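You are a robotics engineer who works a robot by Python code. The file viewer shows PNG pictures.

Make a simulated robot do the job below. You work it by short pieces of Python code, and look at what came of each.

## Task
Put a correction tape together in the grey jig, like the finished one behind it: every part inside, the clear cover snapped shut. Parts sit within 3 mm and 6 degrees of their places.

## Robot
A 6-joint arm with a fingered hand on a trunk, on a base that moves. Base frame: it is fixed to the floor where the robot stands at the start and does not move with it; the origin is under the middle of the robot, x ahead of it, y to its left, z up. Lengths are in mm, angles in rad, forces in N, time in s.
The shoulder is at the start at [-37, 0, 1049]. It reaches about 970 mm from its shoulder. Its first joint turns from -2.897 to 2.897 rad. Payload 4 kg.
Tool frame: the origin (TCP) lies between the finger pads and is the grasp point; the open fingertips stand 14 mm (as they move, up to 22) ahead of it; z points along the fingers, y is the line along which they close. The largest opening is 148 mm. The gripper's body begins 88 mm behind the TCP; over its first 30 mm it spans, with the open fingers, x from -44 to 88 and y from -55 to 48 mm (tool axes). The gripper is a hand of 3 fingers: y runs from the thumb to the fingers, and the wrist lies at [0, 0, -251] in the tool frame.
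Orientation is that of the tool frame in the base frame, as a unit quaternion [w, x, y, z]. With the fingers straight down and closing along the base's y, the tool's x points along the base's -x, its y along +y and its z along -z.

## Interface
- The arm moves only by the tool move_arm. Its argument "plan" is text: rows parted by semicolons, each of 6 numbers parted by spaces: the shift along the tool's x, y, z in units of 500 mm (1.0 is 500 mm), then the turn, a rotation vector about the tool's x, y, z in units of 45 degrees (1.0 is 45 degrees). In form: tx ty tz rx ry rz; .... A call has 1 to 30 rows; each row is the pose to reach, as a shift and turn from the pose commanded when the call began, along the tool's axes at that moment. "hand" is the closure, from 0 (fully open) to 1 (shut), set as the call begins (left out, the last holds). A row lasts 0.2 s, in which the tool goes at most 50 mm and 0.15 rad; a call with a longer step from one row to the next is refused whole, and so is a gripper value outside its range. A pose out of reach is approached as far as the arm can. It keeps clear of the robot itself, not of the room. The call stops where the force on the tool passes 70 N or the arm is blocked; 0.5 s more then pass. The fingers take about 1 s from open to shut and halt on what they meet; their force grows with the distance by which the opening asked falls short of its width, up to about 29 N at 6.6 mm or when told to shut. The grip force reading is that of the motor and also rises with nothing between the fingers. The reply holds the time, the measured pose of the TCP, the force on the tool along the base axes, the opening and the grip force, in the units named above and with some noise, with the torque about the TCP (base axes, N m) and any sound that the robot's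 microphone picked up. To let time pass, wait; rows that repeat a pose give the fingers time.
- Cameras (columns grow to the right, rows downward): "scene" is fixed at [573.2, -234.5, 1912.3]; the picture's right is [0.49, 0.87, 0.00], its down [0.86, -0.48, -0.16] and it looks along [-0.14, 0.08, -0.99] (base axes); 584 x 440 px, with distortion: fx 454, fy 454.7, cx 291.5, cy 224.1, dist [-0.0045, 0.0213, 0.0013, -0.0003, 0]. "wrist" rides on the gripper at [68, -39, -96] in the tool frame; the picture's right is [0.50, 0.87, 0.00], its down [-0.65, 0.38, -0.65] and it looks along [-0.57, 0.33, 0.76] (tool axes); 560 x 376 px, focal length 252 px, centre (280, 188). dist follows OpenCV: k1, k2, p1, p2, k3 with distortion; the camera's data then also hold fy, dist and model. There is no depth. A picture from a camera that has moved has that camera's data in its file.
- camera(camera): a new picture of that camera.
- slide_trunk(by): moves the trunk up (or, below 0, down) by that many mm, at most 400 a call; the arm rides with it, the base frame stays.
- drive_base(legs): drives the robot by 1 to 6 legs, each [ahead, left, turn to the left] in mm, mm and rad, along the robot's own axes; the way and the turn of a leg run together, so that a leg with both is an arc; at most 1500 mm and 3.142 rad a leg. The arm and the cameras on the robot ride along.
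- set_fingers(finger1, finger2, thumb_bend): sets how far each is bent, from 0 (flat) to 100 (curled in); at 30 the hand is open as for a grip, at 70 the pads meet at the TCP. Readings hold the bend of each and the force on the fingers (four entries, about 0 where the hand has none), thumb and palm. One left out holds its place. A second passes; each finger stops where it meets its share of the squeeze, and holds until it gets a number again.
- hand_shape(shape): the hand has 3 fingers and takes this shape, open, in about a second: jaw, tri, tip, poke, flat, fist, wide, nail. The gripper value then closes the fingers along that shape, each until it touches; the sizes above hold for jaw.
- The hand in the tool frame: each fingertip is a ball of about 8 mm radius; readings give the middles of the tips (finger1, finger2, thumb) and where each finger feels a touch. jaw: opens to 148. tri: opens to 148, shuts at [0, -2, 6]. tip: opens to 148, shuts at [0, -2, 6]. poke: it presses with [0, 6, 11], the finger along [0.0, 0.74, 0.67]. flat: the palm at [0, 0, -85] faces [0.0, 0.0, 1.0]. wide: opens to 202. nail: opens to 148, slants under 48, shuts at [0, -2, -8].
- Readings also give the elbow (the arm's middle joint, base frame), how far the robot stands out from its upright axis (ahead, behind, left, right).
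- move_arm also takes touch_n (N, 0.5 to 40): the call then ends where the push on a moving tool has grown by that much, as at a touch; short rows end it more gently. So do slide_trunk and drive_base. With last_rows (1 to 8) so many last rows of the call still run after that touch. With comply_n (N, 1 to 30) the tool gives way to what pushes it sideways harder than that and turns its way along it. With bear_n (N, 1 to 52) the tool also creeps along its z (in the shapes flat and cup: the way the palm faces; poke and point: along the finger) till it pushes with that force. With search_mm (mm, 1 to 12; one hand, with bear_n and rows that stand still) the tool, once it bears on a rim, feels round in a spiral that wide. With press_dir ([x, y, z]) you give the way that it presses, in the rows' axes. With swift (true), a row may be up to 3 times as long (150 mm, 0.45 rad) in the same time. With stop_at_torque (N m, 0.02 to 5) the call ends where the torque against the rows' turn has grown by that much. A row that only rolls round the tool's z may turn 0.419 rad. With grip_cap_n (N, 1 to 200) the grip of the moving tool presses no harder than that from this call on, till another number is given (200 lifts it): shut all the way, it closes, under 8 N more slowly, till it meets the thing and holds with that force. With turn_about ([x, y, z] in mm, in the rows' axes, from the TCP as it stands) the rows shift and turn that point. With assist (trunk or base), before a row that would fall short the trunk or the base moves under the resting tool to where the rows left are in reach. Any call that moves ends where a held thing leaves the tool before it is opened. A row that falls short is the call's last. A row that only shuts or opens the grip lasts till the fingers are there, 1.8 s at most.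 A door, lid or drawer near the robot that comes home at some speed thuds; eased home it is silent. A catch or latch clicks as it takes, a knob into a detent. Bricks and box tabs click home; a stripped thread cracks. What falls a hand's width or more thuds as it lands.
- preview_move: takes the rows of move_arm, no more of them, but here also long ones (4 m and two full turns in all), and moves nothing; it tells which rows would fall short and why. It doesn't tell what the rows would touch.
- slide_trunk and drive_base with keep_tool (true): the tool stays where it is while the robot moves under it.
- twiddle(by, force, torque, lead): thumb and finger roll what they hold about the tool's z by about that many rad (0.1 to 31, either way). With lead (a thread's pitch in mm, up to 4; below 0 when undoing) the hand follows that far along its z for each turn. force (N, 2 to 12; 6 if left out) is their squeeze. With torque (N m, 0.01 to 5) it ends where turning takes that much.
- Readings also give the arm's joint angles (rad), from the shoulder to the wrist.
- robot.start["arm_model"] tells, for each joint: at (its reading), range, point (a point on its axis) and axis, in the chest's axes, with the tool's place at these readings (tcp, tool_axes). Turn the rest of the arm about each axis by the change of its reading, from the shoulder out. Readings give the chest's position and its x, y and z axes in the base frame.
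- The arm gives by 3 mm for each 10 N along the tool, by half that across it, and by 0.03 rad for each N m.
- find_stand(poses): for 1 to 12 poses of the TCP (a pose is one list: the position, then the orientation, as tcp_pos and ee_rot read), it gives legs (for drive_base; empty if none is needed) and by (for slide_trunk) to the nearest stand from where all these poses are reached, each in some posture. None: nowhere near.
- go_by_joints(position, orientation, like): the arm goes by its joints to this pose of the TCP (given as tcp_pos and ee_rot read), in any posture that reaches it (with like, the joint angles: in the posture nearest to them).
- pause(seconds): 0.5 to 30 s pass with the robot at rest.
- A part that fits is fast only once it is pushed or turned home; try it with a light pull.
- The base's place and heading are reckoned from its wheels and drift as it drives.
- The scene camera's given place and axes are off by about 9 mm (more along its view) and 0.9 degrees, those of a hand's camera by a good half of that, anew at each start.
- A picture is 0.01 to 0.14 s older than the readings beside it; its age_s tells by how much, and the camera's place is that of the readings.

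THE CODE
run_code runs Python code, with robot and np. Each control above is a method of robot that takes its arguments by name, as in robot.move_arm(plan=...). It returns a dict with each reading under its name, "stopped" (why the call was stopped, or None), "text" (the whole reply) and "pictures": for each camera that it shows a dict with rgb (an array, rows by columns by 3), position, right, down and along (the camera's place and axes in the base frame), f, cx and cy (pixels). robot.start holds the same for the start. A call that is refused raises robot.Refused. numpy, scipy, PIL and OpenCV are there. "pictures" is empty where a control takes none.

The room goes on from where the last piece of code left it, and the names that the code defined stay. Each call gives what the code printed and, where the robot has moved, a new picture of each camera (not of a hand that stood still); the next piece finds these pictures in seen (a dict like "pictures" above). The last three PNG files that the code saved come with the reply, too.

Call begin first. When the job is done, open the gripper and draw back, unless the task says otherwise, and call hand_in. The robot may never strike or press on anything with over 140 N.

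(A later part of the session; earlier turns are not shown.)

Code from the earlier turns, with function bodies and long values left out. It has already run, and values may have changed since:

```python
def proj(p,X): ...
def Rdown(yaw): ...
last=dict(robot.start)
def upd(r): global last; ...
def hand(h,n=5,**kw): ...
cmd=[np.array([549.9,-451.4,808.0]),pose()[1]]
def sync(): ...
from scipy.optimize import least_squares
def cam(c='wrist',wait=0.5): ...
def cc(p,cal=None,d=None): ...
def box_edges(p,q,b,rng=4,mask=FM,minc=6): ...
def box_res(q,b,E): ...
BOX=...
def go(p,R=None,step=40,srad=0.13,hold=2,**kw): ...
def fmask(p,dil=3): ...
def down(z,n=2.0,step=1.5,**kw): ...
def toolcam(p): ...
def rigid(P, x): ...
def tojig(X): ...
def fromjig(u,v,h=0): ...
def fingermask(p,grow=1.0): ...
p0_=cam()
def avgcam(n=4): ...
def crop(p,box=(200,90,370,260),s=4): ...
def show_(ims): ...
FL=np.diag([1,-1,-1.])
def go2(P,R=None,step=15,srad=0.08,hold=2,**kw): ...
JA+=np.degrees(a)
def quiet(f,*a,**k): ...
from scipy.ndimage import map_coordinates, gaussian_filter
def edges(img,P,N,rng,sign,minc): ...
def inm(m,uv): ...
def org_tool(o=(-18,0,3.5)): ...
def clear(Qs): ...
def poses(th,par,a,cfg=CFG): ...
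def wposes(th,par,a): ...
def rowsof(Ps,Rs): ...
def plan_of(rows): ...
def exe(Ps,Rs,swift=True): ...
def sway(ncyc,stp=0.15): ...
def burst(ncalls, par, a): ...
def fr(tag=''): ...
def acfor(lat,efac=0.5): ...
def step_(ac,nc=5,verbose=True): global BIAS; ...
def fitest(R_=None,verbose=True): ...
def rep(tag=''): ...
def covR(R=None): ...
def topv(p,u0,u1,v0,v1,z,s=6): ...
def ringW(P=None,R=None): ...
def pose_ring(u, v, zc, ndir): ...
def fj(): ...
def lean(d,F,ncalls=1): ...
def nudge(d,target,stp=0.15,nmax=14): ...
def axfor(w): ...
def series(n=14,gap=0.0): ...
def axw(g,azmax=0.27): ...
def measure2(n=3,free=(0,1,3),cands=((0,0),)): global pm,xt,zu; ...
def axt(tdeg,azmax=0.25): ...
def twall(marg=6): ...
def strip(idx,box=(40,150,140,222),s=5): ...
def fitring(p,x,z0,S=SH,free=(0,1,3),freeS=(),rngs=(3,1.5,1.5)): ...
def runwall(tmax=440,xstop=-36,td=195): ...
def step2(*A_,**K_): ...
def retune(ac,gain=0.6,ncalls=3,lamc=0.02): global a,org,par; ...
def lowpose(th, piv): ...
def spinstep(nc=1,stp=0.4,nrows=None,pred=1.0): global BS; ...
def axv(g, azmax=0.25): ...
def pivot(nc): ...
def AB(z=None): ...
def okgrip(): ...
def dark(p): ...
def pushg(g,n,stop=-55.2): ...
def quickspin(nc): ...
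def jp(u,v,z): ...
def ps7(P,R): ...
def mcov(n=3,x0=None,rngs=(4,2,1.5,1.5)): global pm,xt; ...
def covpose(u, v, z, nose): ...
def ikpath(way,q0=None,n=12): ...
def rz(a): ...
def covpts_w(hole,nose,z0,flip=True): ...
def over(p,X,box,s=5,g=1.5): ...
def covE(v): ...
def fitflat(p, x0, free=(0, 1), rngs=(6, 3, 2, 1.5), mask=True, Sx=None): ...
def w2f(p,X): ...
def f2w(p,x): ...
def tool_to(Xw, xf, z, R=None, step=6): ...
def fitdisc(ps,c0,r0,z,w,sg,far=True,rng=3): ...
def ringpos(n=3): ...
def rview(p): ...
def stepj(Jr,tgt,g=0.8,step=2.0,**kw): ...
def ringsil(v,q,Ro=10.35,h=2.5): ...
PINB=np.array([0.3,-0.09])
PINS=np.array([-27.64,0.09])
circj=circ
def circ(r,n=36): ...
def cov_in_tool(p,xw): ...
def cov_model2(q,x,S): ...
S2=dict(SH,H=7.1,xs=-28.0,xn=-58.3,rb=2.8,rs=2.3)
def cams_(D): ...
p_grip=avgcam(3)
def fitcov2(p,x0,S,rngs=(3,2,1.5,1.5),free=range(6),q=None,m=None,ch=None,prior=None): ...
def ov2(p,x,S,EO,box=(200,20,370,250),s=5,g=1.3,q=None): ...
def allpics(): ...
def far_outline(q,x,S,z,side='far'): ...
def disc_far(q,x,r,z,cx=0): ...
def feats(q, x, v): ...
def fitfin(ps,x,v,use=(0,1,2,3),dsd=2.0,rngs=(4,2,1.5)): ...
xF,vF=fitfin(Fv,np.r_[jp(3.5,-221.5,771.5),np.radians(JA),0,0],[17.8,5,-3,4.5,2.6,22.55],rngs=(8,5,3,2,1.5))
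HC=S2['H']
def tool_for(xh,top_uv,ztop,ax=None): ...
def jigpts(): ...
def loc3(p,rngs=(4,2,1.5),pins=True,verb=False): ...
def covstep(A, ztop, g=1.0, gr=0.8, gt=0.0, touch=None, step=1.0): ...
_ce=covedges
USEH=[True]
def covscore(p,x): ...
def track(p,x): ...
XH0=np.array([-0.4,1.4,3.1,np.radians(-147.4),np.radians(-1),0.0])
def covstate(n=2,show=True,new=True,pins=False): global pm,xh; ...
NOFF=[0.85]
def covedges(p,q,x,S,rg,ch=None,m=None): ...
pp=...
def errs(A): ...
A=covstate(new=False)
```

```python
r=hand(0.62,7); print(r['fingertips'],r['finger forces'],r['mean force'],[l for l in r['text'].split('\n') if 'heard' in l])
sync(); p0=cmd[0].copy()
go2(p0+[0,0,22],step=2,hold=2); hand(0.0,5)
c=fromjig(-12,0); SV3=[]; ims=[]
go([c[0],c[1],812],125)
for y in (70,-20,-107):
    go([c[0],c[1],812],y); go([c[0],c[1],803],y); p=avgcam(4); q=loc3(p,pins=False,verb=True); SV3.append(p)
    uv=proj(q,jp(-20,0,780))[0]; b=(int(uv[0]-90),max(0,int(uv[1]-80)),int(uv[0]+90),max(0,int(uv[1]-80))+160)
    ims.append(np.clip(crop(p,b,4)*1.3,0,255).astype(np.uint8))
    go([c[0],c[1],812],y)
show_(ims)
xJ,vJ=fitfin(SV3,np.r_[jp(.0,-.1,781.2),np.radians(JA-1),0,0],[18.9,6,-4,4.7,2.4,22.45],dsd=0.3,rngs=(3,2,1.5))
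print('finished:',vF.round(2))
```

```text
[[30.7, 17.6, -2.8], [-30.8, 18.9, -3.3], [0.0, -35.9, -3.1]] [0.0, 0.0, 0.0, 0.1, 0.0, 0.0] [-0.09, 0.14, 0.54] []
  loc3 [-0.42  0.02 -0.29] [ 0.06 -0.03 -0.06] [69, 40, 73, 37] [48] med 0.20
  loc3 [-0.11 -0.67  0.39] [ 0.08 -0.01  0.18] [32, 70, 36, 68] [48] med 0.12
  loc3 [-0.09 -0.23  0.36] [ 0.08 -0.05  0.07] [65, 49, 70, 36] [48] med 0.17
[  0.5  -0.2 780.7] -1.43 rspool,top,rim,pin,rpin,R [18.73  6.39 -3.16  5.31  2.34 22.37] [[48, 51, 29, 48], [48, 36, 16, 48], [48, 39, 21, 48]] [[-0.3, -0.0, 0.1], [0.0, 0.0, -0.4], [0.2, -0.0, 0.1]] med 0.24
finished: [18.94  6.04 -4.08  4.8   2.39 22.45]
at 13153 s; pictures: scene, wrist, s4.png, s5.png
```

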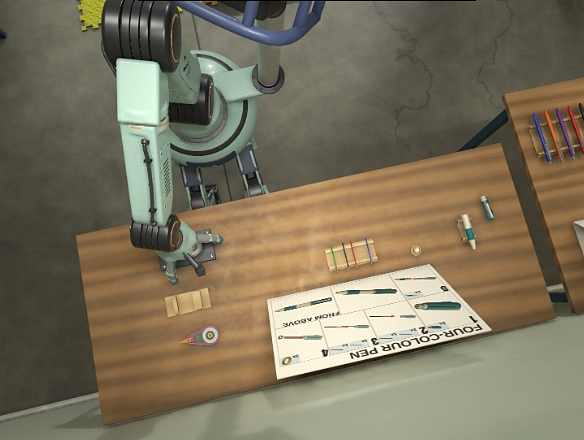

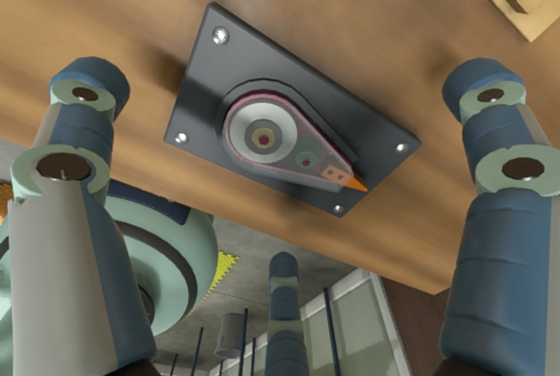

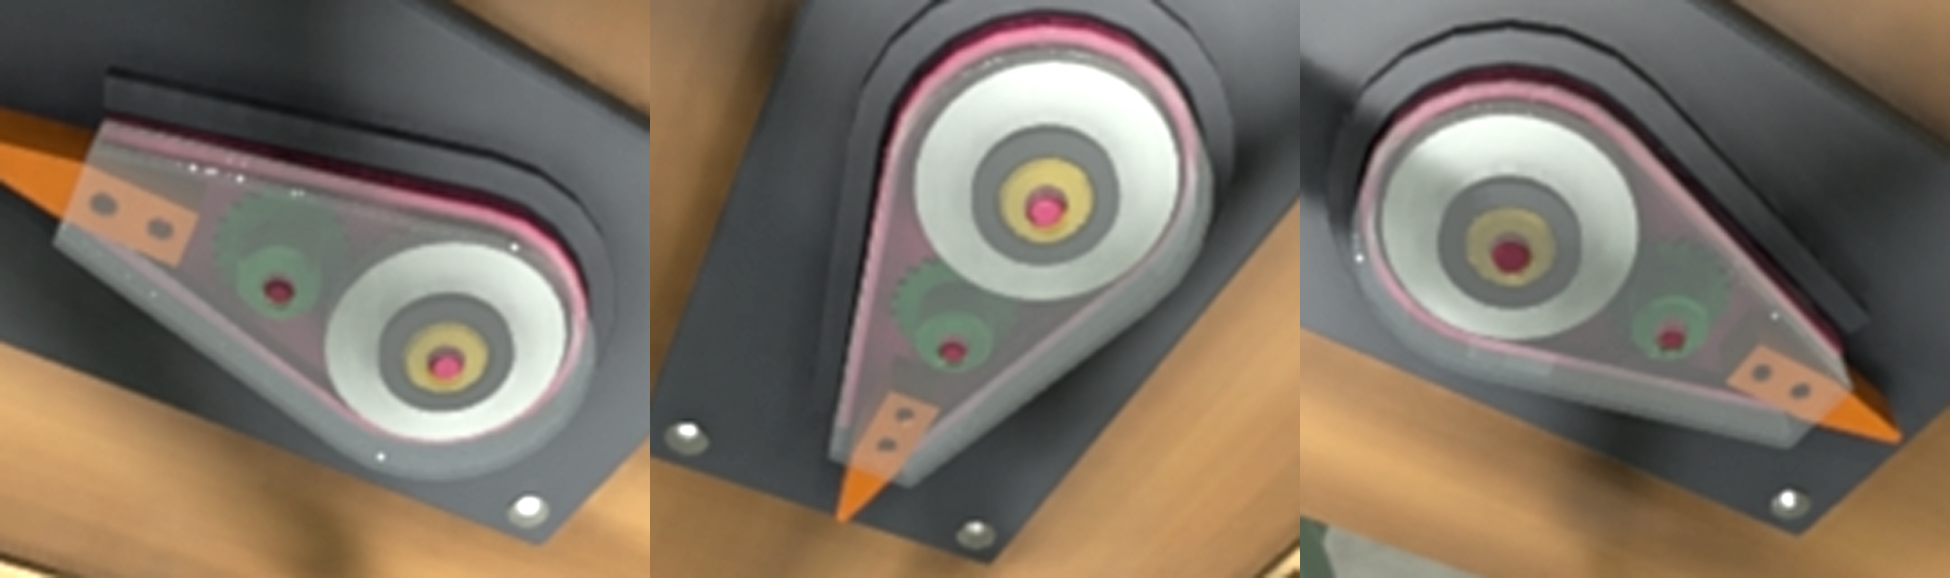

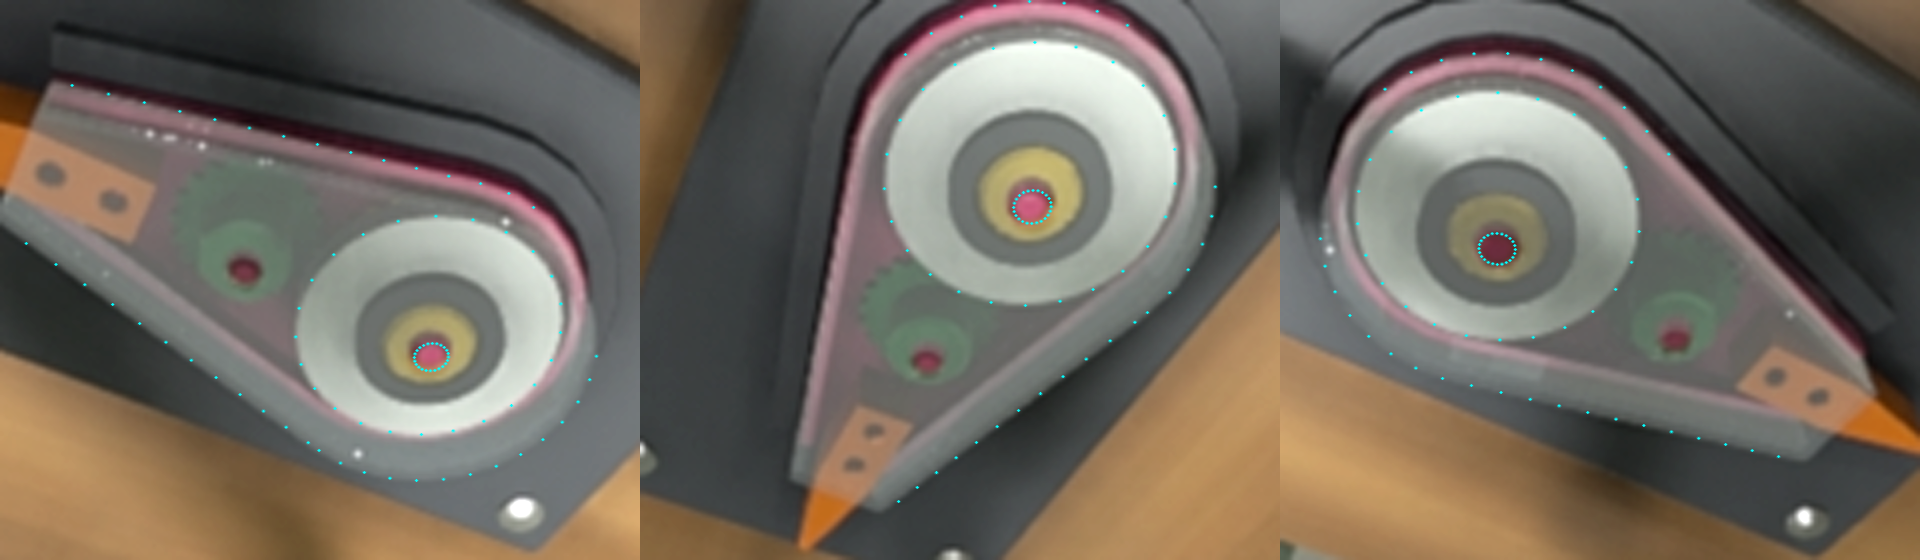

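```python
go([c[0],c[1],830],-20)
r=upd(robot.hand_shape(shape='poke')); print(r['fingertips'])
R=Rdown(JA-90)
def press(u,v,n):
    T=jp(u,v,787)-R@np.array([0,6,11.])
    go(T+[0,0,12],R); go(T+[0,0,4],R,step=3)
    down(T[2]-6,2.0,0.7); z1=last['tcp_pos'][2]
    down(T[2]-22,n,0.8)
    r=upd(robot.pause(seconds=1.0)); print('press',u,'first touch z',z1,'end',r['tcp_pos'],r['mean force'],r['finger forces'],r['touch'],[l for l in r['text'].split('\n') if 'heard' in l])
    p=cam(wait=0); sync(); go2(cmd[0]+[0,0,T[2]+12-cmd[0][2]],step=2,hold=2); return p
pp=press(-14,0,16)
show_([np.clip(crop(pp,(160,60,400,300),4)*1.3,0,255).astype(np.uint8)])
```

```text
[[14.5, 7.6, -30.0], [-15.0, 8.1, -30.6], [0.3, 2.4, 5.7]]
down: [321.7, -400.6, 802.7] [0.6, -0.2, 0.1] stopped in row 3: the force on the tool changed by as much as was asked; the commanded pose now lies on the row's line, as far along as the tool got
Traceback (most recent call last):
  File "code468", line 11, in <module>
    pp=press(-14,0,16)
  File "code468", line 8, in press
    down(T[2]-22,n,0.8)
    ~~~~^^^^^^^^^^^^^^^
  File "code31", line 4, in down
    rows=mkrows([(p,R)],step); assert len(rows)<=30
                                      ^^^^^^^^^^^^^
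AssertionError
at 13160 s; pictures: scene, wrist
```

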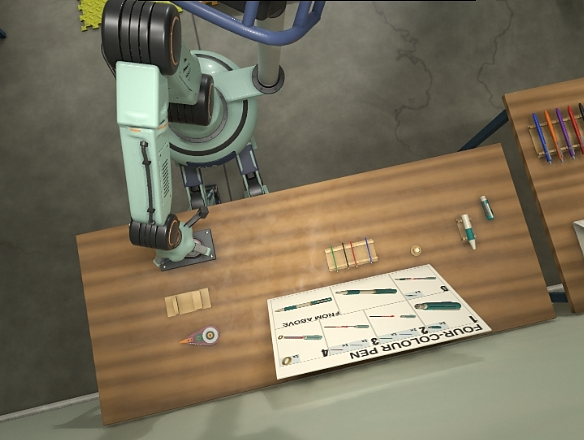

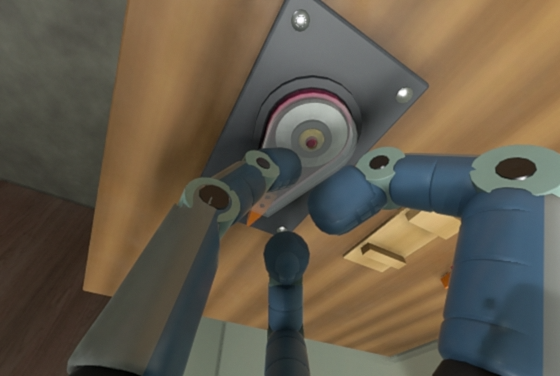

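```python
sync(); go2(cmd[0]+[0,0,8],step=2,hold=2)
def press(u,v,n):
    T=jp(u,v,787)-R@np.array([0.3,2.4,15.])
    go(T+[0,0,10],R); go(T+[0,0,4],R,step=3)
    down(T[2]-6,2.0,0.7); z1=last['tcp_pos'][2]
    down(cmd[0][2]-16,n,0.6)
    r=upd(robot.pause(seconds=1.0)); print('press',u,'first touch z',z1,'end',r['tcp_pos'],r['mean force'],r['finger forces'],r['touch'],[l for l in r['text'].split('\n') if 'heard' in l])
    p=cam(wait=0); sync(); go2(cmd[0]+[0,0,T[2]+10-cmd[0][2]],step=2,hold=2); return p
ims=[]
for u in (-14,8,-42):
    pp=press(u,0,15); ims.append(np.clip(crop(pp,(190,60,400,270),3)*1.3,0,255).astype(np.uint8))
show_(ims)
```

```text
down: [325.7, -397.7, 803.8] [0.6, 0.4, 0.8] stopped in row 6: the force on the tool changed by as much as was asked; the commanded pose now lies on the row's line, as far along as the tool got
down: [325.4, -398.9, 801.6] [0.6, 0.7, 5.0] stopped in row 13: the force on the tool changed by as much as was asked; the commanded pose now lies on the row's line, as far along as the tool got
press -14 first touch z 803.8 end [325.2, -398.9, 801.5] [0.62, -0.06, 5.17] [0.1, 0.0, 0.0, 0.0, 5.0, 0.1] [None, None, [-0.1, 1.3, 15.9]] []
down: [332.6, -379.3, 803.3] [0.1, -0.5, 0.2] stopped in row 6: the force on the tool changed by as much as was asked; the commanded pose now lies on the row's line, as far along as the tool got
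SOUND ['heard: pop']
down: [330.9, -377.5, 804.2] [0.2, 0.7, 1.7] stopped in row 13: the force on the tool changed by as much as was asked; the commanded pose now lies on the row's line, as far along as the tool got
press 8 first touch z 803.3 end [330.6, -378.1, 801.5] [-0.78, 0.12, 3.68] [0.0, 0.0, 0.0, 0.1, 3.2, 0.0] [None, None, [1.1, 1.8, 14.4]] []
SOUND ['heard: snap']
down: [319.1, -426.5, 801.4] [-0.1, -0.2, 1.6] stopped in row 8: the force on the tool changed by as much as was asked; the commanded pose now lies on the row's line, as far along as the tool got
down: [318.9, -425.9, 803.5] [0.0, 0.4, 7.1] stopped in row 12: the force on the tool changed by as much as was asked; the commanded pose now lies on the row's line, as far along as the tool got
press -42 first touch z 801.4 end [318.5, -425.8, 803.0] [0.79, 0.28, 6.27] [0.1, 0.1, 0.0, 0.0, 6.0, 0.0] [None, None, [-0.7, 0.0, 16.2]] []
at 13190 s; pictures: scene, wrist, s6.png
```

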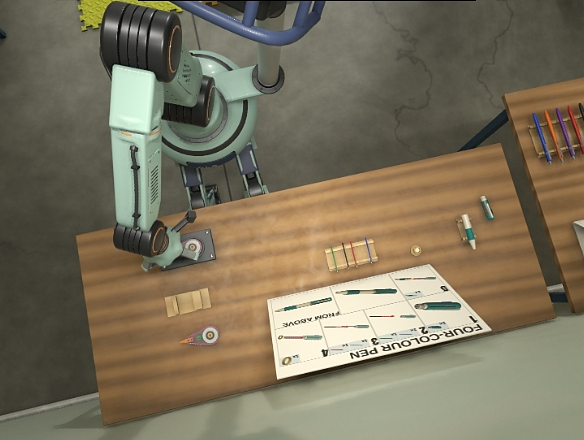

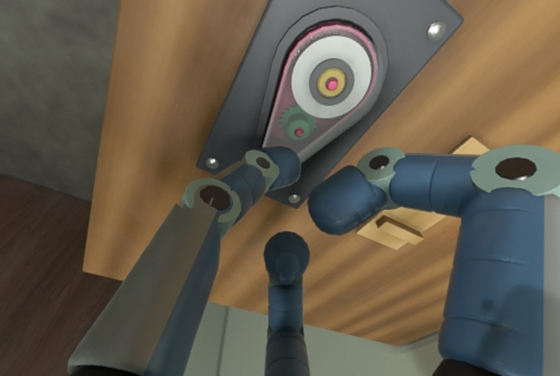

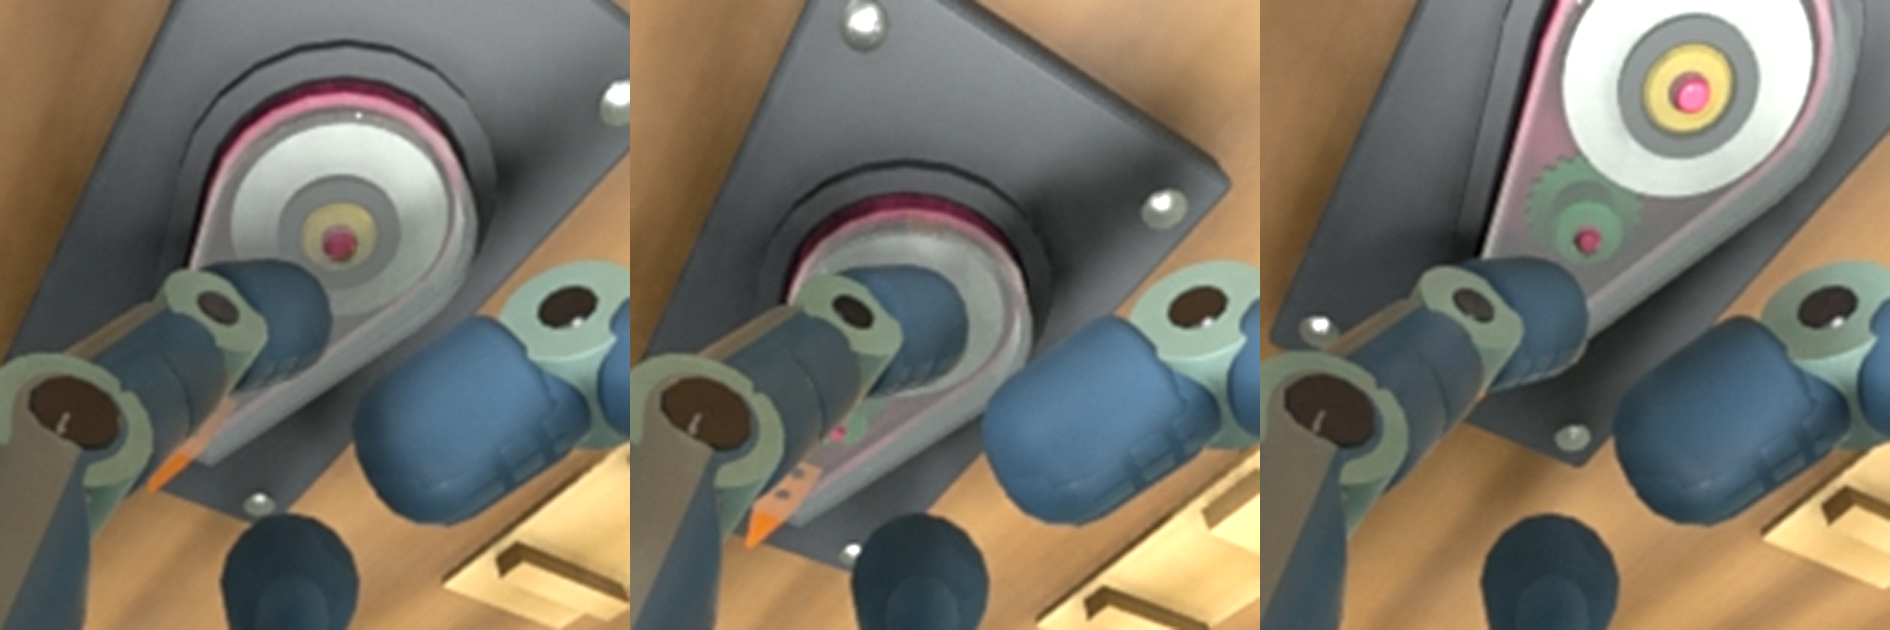

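```python
sync(); go2(cmd[0]+[0,0,20],step=5,hold=1)
def heard(r): 
    h=[l for l in r['text'].split('\n') if 'heard' in l]
    if h: print('HEARD',h)
    return r
heard(upd(robot.hand_shape(shape='nail'))); hand(0.0,5)
c=fromjig(-12,0); SV4=[]; ims=[]
for y in (-20,70,128,-107):
    if y==-107: go([c[0],c[1],815],10)
    go([c[0],c[1],815],y); go([c[0],c[1],803],y); heard(upd(robot.pause(seconds=0.5))); p=avgcam(4); q=loc3(p,pins=False,verb=True); SV4.append(p)
    uv=proj(q,jp(-22,0,780))[0]; b=(int(uv[0]-95),max(0,int(uv[1]-95)),int(uv[0]+95),max(0,int(uv[1]-95))+180)
    ims.append(np.clip(crop(p,b,5)*1.3,0,255).astype(np.uint8))
    go([c[0],c[1],815],y)
show_(ims[:2]); show_(ims[2:])
xJ,vJ=fitfin([SV4[0],SV4[1],SV4[3]],np.r_[jp(.0,-.1,781.2),np.radians(JA-.5),0,0],[18.9,6,-4,4.7,2.4,22.45],dsd=0.3,rngs=(3,2,1.5))
print('finished:',vF.round(2))
```

```text
loc3 [-0.31 -0.25 -0.14] [-0.03  0.01  0.14] [30, 67, 36, 68] [48] med 0.05
  loc3 [0.26 0.65 0.07] [ 0.02  0.02 -0.03] [68, 43, 74, 37] [48] med 0.11
  loc3 [0.12 0.34 0.02] [-0.01  0.01  0.13] [67, 34, 72] [48] med 0.07
  loc3 [-0.65 -0.34 -0.3 ] [0.02 0.01 0.04] [64, 48, 75, 36] [48] med 0.09
[ -0.   -0.4 780.8] -0.86 rspool,top,rim,pin,rpin,R [18.73  6.35 -2.99  5.3   2.32 22.42] [[48, 36, 16, 48], [48, 52, 29, 48], [48, 39, 19, 48]] [[0.0, 0.0, -0.2], [-0.2, -0.1, -0.0], [0.2, 0.0, 0.2]] med 0.17
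finished: [18.94  6.04 -4.08  4.8   2.39 22.45]
at 13216 s; pictures: scene, wrist, s0.png, s1.png, s2.png
```

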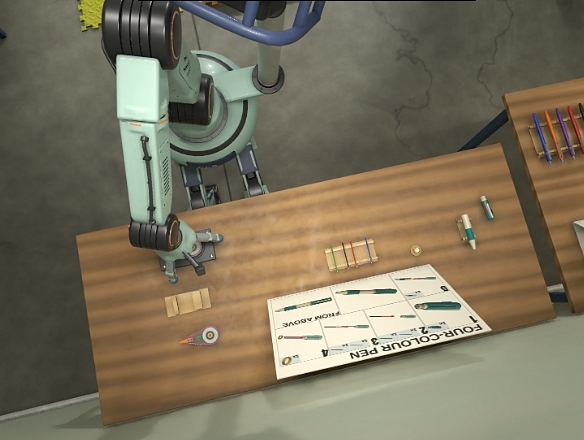

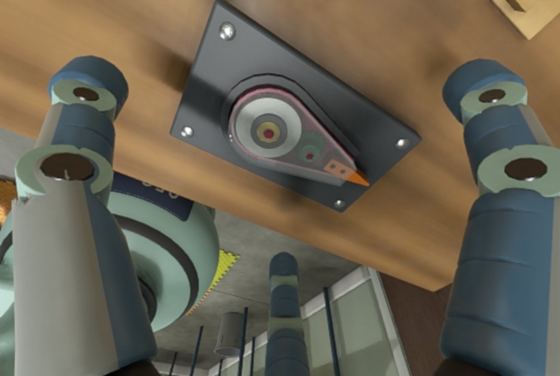

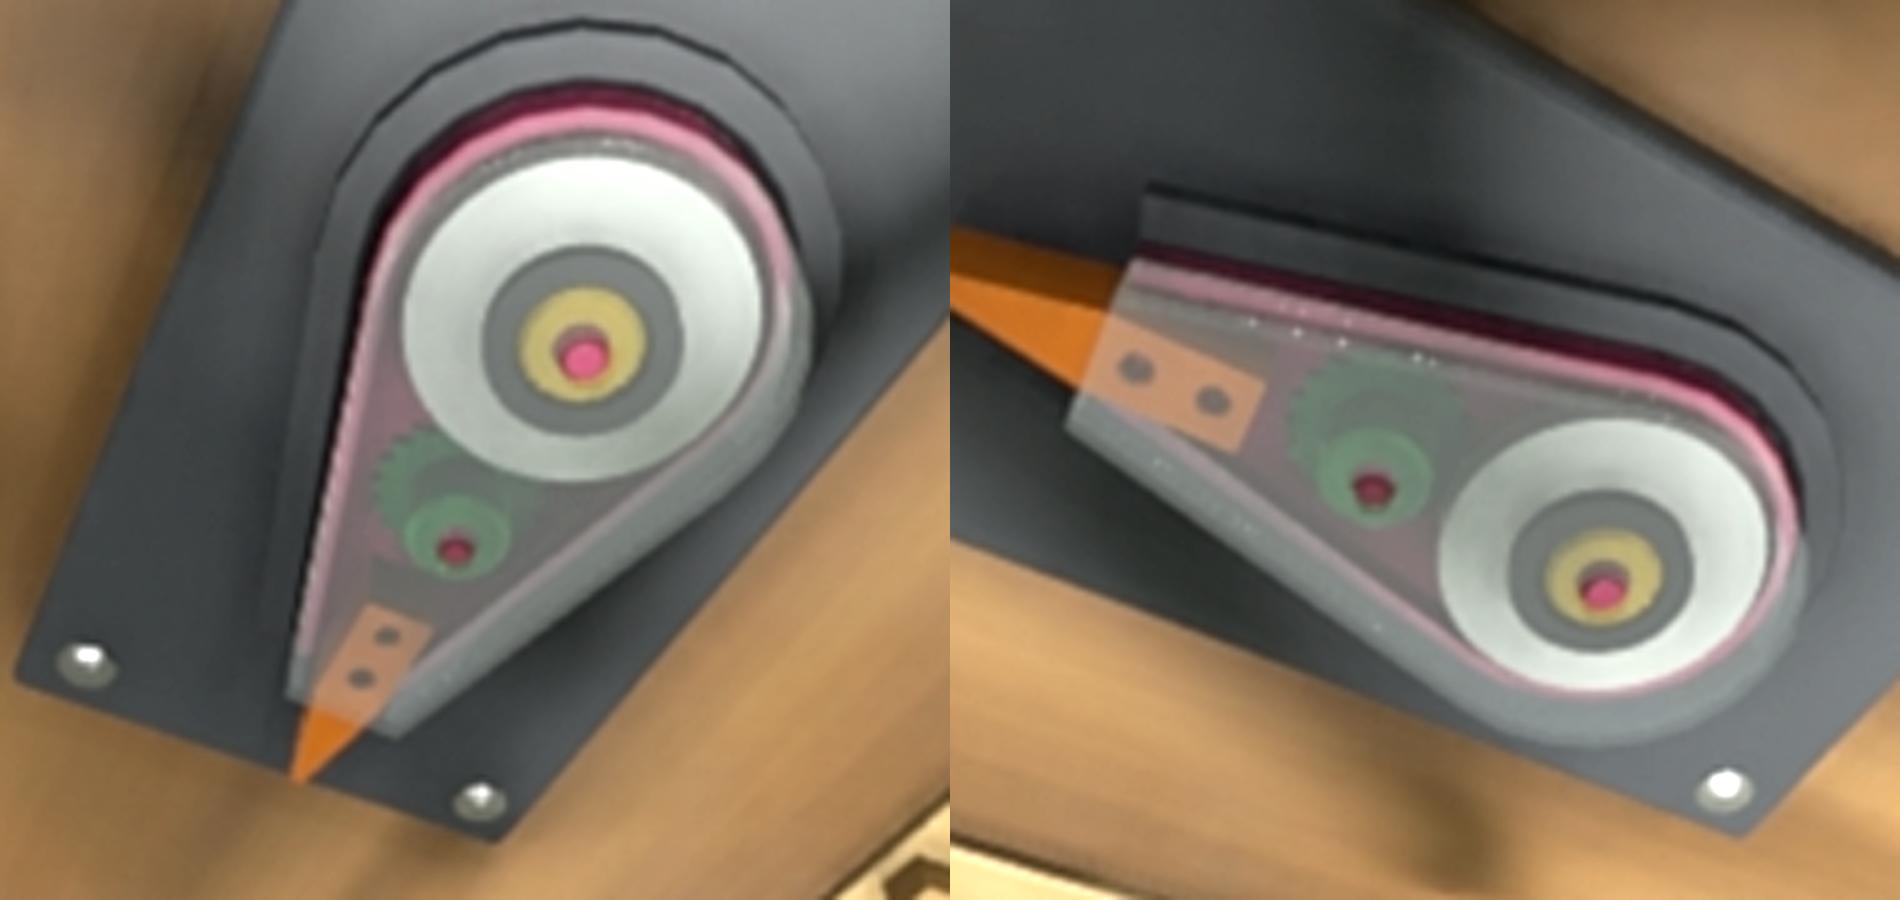

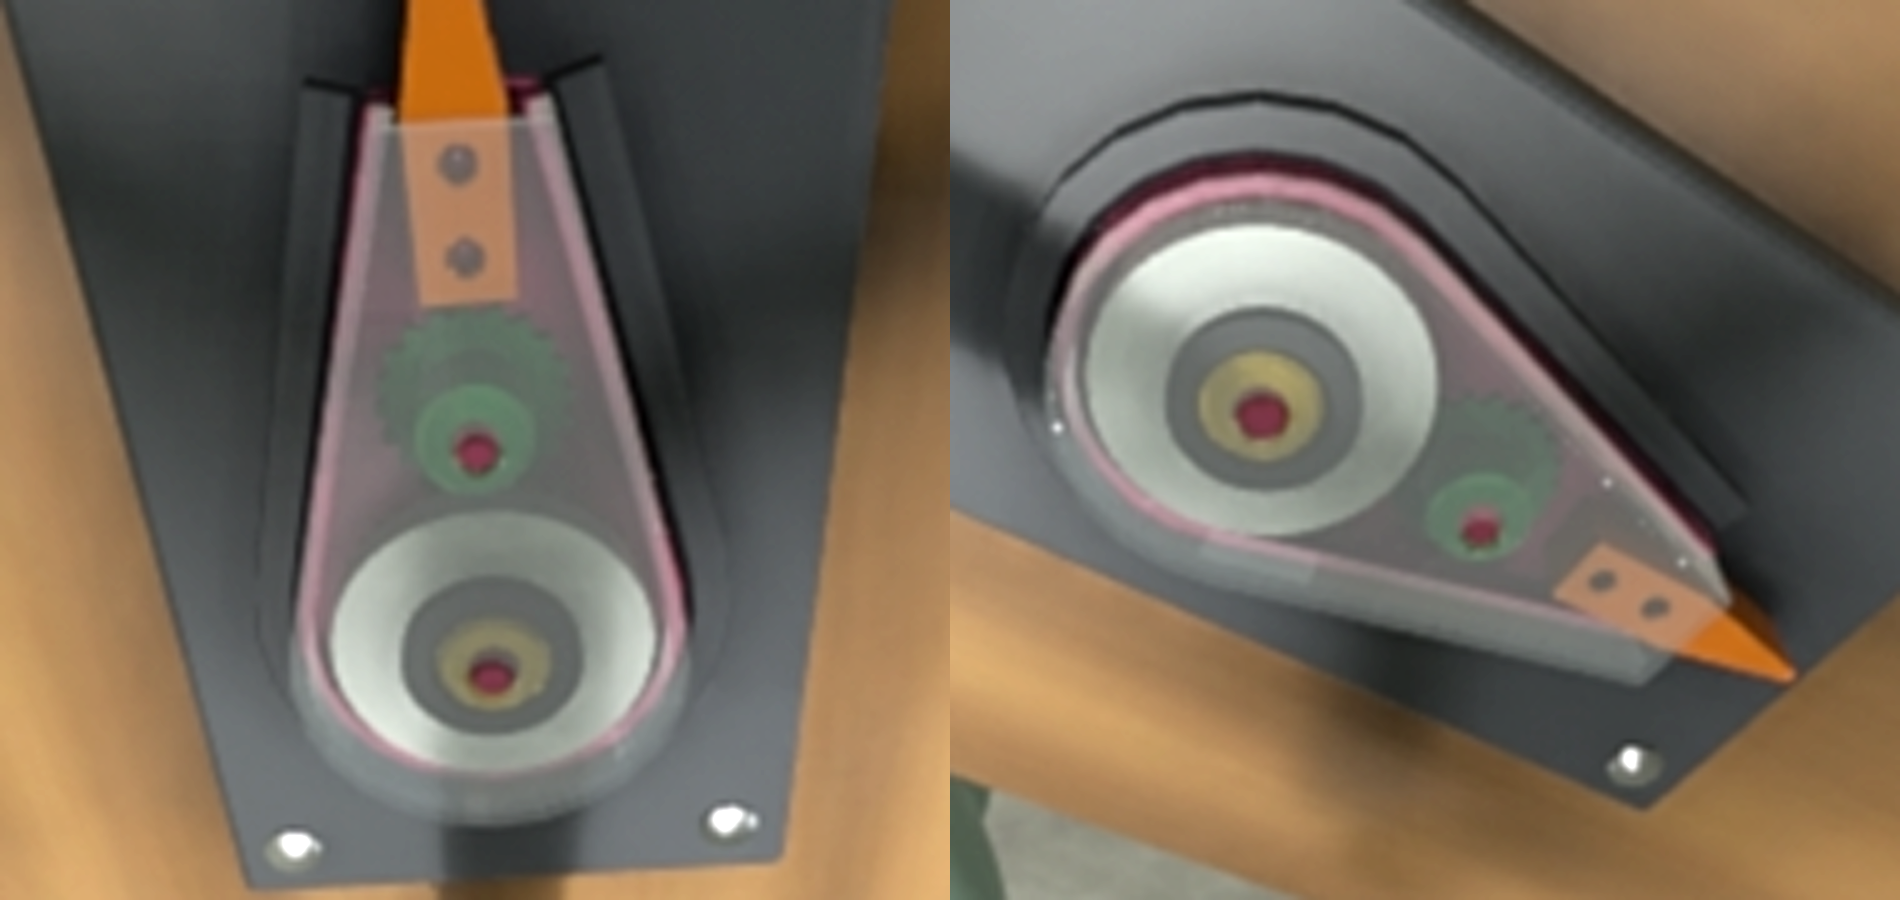

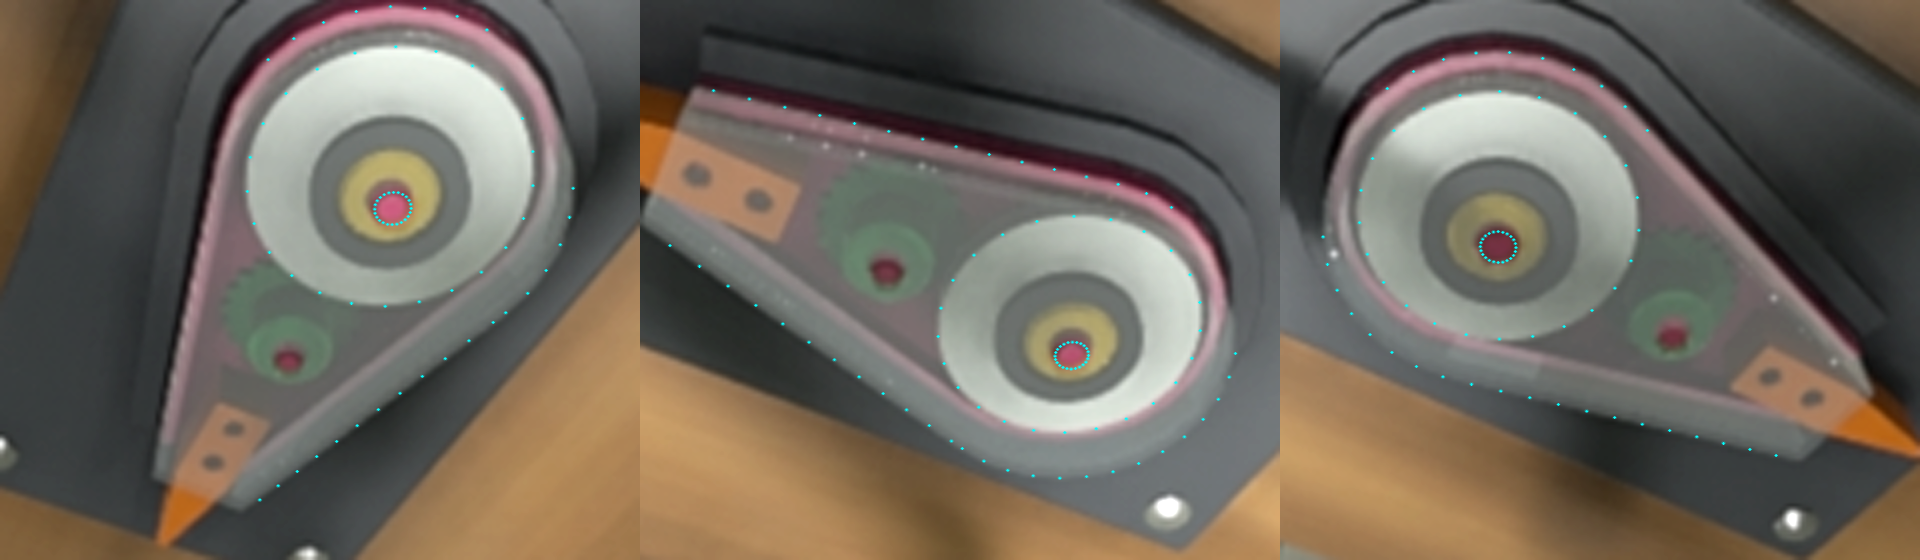

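```python
go([c[0],c[1],815],10); R=Rdown(JA+57); T=jp(0,-0.3,815)-R@np.array([-0.3,-1.0,0]); go(T,R)
heard(hand(0.64,6)); go([T[0],T[1],790],R,step=6)
pm=avgcam(2); q=loc3(pm,pins=False); h=FL@w2f(pm,jp(0,-0.3,787)); print('hole in tool',h)
P=cmd[0]+R@np.array([h[0]+0.2,h[1]+0.8,0]); go2([P[0],P[1],783],step=1.5,hold=1)
down(776.8,2.0,0.7); heard(hand(0.655,4))
pm=avgcam(2); q=loc3(pm,pins=False); h=FL@w2f(pm,jp(0,-0.3,787)); print('hole in tool',h,last['fingertips'],last['finger forces'],fj())
```

```text
hole in tool [-1.87 -1.7   4.09]
down: [331.6, -384.2, 779.2] [0.1, -0.2, 0.1] stopped in row 9: the force on the tool changed by as much as was asked; the commanded pose now lies on the row's line, as far along as the tool got
hole in tool [ 0.36 -1.76 -7.45] [[28.8, 16.8, -6.2], [-28.8, 17.0, -5.7], [0.7, -34.2, -5.9]] [0.0, 0.0, 0.0, 0.1, 0.0, 0.0] [0.07 0.31 0.34]
at 13234 s; pictures: scene, wrist
```

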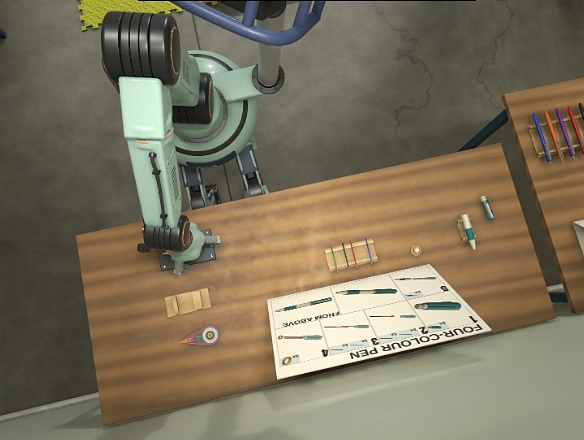

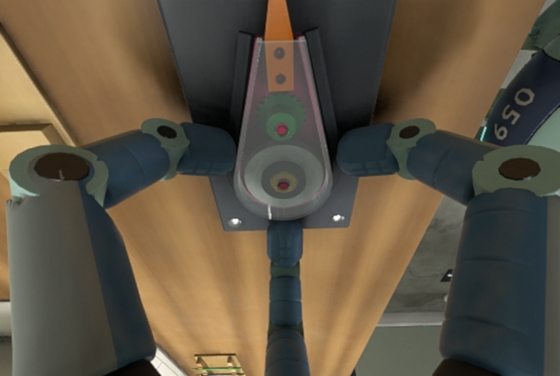

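```python
sync(); R=cmd[1].copy(); go2(cmd[0]+R@np.array([0.3,-0.5,0])+[0,0,-2.6],step=0.6,hold=3,touch_n=2.0,soft=True); print(last['stopped'],last['tcp_pos'],fj())
p0_=avgcam(2); loc3(p0_,pins=False); print('hole in tool',FL@w2f(p0_,jp(0,-0.3,787)))
r=heard(hand(1.0,8,grip_cap_n=3)); print(r['finger forces'],fj(),r['fingertips'])
p1_=avgcam(3); heard(last)
go2(cmd[0]+[0,0,2.5],step=0.5,hold=4); print(last['tcp_pos'],fj(),last['finger forces'])
p2_=avgcam(3); heard(last); print(fj())
show_([np.clip(crop(x,(200,20,370,250),5)*1.4,0,255).astype(np.uint8) for x in (p1_,p2_)])
```

```text
Traceback (most recent call last):
  File "code472", line 1, in <module>
    sync(); R=cmd[1].copy(); go2(cmd[0]+R@np.array([0.3,-0.5,0])+[0,0,-2.6],step=0.6,hold=3,touch_n=2.0,soft=True); print(last['stopped'],last['tcp_pos'],fj())
                                                                                                                                                          ~~^^
  File "code372", line 2, in fj
    F=np.array(last['mean force']); return np.array([F@U3,F@V3,F[2]]).round(2)
               ~~~~^^^^^^^^^^^^^^
KeyError: 'mean force'
at 13236 s; pictures: scene, wrist
```

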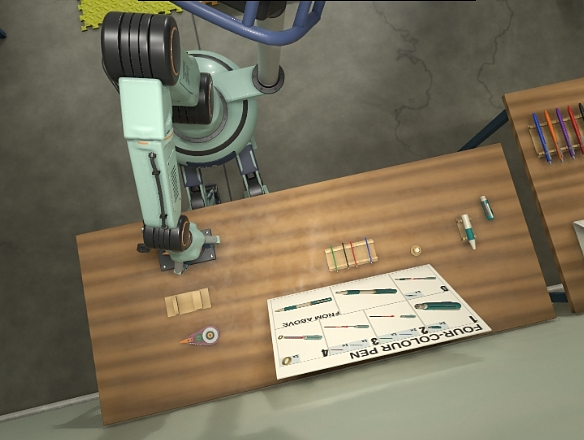

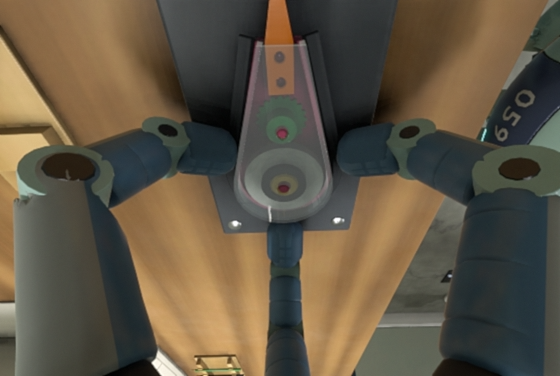

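```python
print(last['text'][:700])
p0_=avgcam(2); loc3(p0_,pins=False); print('hole in tool',FL@w2f(p0_,jp(0,-0.3,787)),last['tcp_pos'],fj(),last['finger forces'],last['touch'],last['fingertips']); heard(last);
```

```text
time_s: 13235.8
tcp_pos: [330.6, -385.6, 778.7]
ee_rot: [-0.001, -0.342, 0.94, -0.001]
ft_force: [1.0, -1.4, 0.9]
torque: [-0.07, -0.02, -0.01]
gripper_width: 51.1
gripper_force: 0.1
shape: nail
bend: [59.0, 59.0, 48.0]
finger forces: [0.1, 0.0, 0.1, 0.1, 1.8, 0.0]
fingertips: [[28.8, 16.8, -6.2], [-28.8, 17.0, -5.7], [0.7, -32.6, -5.8]]
touch: [-, -, [-0.8, -29.8, 2.3]]
joint angles: [0.264, -0.072, 0.0, 2.344, 0.096, 0.649, -2.892]
elbow: [135.9, -250.5, 1284.2]
joints allow a turn about the tool's z of: [5.934, 0.0]
trunk travel left (down, up): [-72.0, 245.0]
robot x, y, heading: [72.4, -227.1, -0.291]
stands out: [369.0, 316.0, 356.0, 260.0]
chest position: [16.8, -209.2, 925.0]
chest a
hole in tool [-0.39 -1.32 -8.48] [330.6, -385.5, 778.7] [-0.27 -0.68  1.91] [0.0, 0.0, 0.1, 0.0, 2.0, 0.0] [None, None, [-0.5, -29.9, 2.9]] [[28.8, 16.8, -6.2], [-28.8, 17.0, -5.7], [0.7, -32.6, -5.8]]
at 13236 s; pictures: scene, wrist
```

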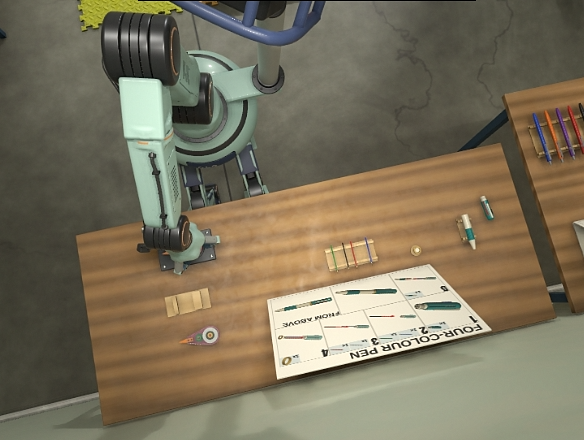

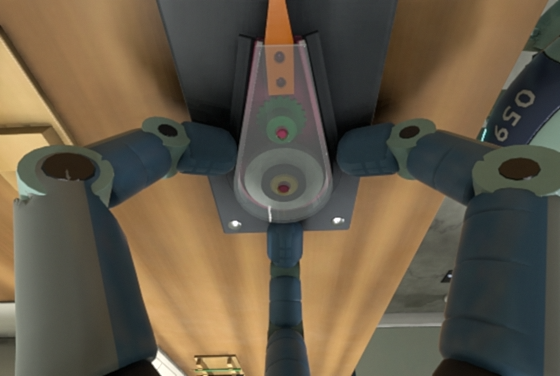

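```python
r=heard(hand(1.0,8,grip_cap_n=3)); print(r['finger forces'],fj(),r['fingertips'],r['touch'])
p1_=avgcam(3); heard(last); print(last['tcp_pos'])
sync(); go2(cmd[0]+[0,0,2.5],step=0.5,hold=4); print(last['tcp_pos'],last['finger forces'])
p2_=avgcam(3); heard(last); print(fj())
show_([np.clip(crop(x,(200,20,370,250),5)*1.4,0,255).astype(np.uint8) for x in (p1_,p2_)])
```

```text
[1.1, 0.8, 0.1, 0.1, 1.2, 0.0] [-0.12 -0.35  0.25] [[24.6, 14.3, -8.9], [-23.0, 13.1, -9.8], [-0.6, -31.1, -8.4]] [[22.5, 7.8, -2.9], [-19.6, 10.3, -4.3], [3.6, -25.4, -2.3]]
[330.6, -385.5, 778.3]
[331.1, -386.3, 781.2] [1.7, 1.2, 0.0, 0.0, 1.7, 0.1]
[0.61 0.06 0.39]
at 13244 s; pictures: scene, wrist, s3.png
```

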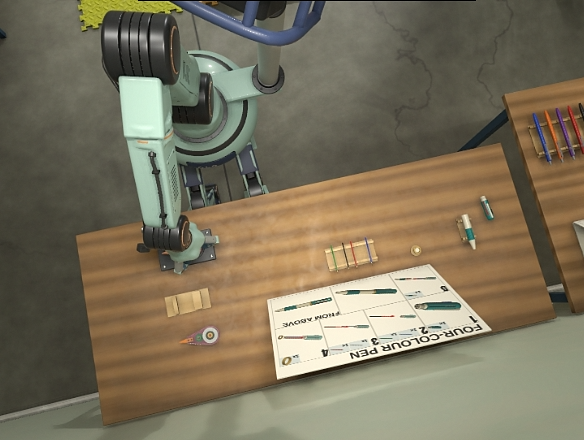

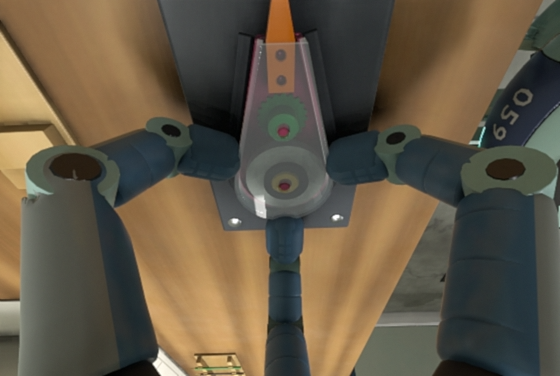

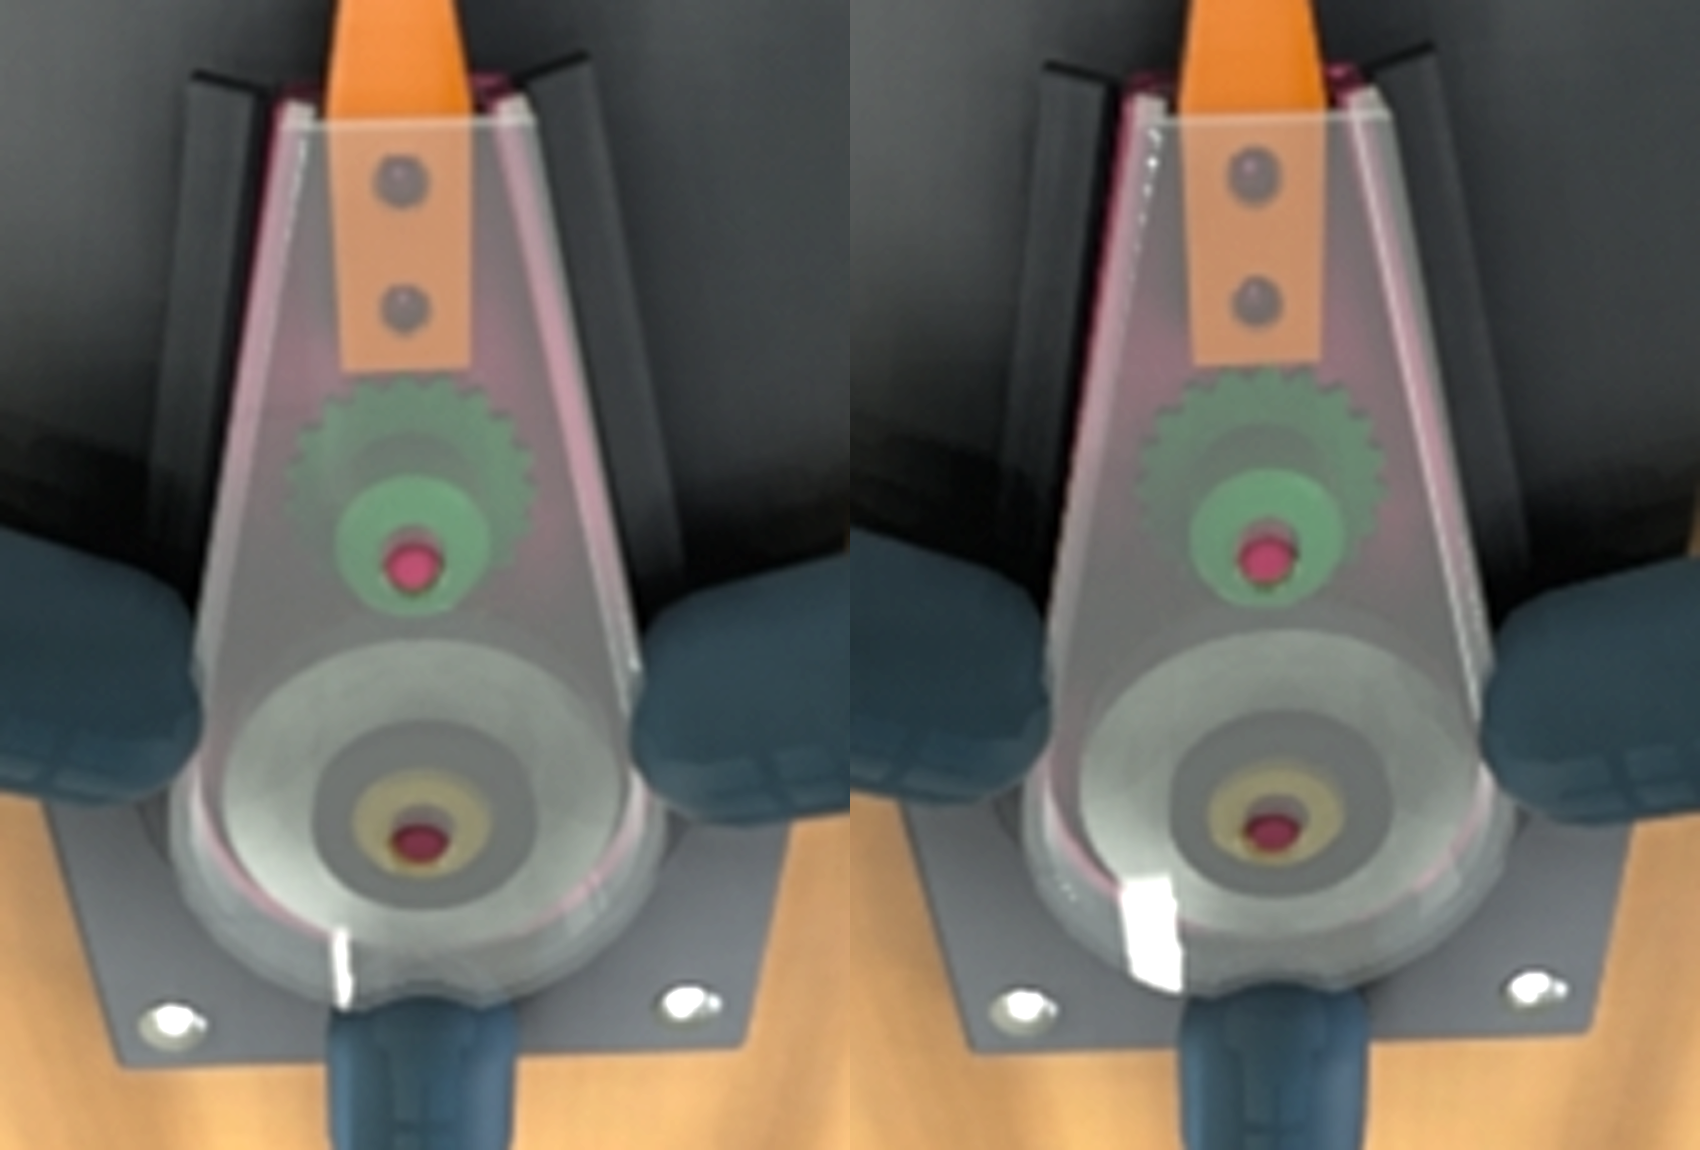

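```python
go2(cmd[0]+[0,0,-1.2],step=0.4,hold=2)
r=heard(hand(0.63,6)); print(r['finger forces'],fj())
sync(); go2(cmd[0]+[0,0,18],step=2,hold=2); heard(hand(0.0,5))
def locbox(p):
    d=np.zeros(6); m=fingermask(p)|fmask(p,3)
    for rg in (4,2,1.5):
        E=box_edges(p,cc(p,None,d),BOX,rg,m,4)
        def f(d):
            r=box_res(cc(p,None,d),BOX,E)/0.3; return np.r_[np.sign(r)*np.sqrt(2*(np.sqrt(1+r*r)-1)),d[:3]/0.7,d[3:]/np.array([.0005,.0005,.002])]
        d=least_squares(f,d,x_scale=[1,1,1,.01,.01,.01]).x
    p['d']=d; return cc(p)
for nm,pp in (('open',p0_),('pinched',p1_),('pulled',p2_)):
    q=locbox(pp); x0=cov_in_tool(pp,np.r_[jp(0,-.3,787-HC),np.radians(JA-1),0,0]); XH0=x0.copy(); x,EO=quiet(track,pp,x0)
    A=np.array([tojig(f2w(pp,a))+[0,0,BOX[5]] for a in rigid(np.array([[0,0,HC],[-58,0,HC],[22.5,0,HC]]),x)])
    v=np.array([0,-.3,781.2])
    for rg in (3,2,1.5):
        uv=proj(q,circj(v[:2],18.75,v[2],60)); n=proj(q,circj(v[:2],18.85,v[2],60))-uv; n/=np.linalg.norm(n,axis=1)[:,None]
        e,ok=edges(-pp['rgbf'][...,1]/40,uv,n,rg,1,0.06)
        v=least_squares(lambda w:np.r_[((proj(q,circj(w[:2],18.75,w[2],60))-e)*n).sum(1)[ok]/.25,(w[0])/0.5],v,loss='soft_l1').x
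    print(nm,'tcp z',pp['tcp'][2],'cover',A.round(2).tolist(),'spool',v.round(2))
```

```text
[0.0, 0.0, 0.0, 0.0, 1.0, 0.0] [0.1  0.23 0.72]
open tcp z 778.7 cover [[-0.01, -0.54, 786.88], [-58.0, 0.57, 787.3], [22.49, -0.98, 786.72]] spool [  0.27  -0.13 780.69]
pinched tcp z 778.3 cover [[-0.2, -0.24, 786.79], [-58.19, 0.87, 787.04], [22.3, -0.67, 786.69]] spool [  0.16   0.15 780.65]
pulled tcp z 781.4 cover [[-0.14, 0.29, 787.71], [-58.1, 1.39, 789.48], [22.35, -0.13, 787.03]] spool [  0.42   0.88 781.18]
at 13252 s; pictures: scene, wrist
```

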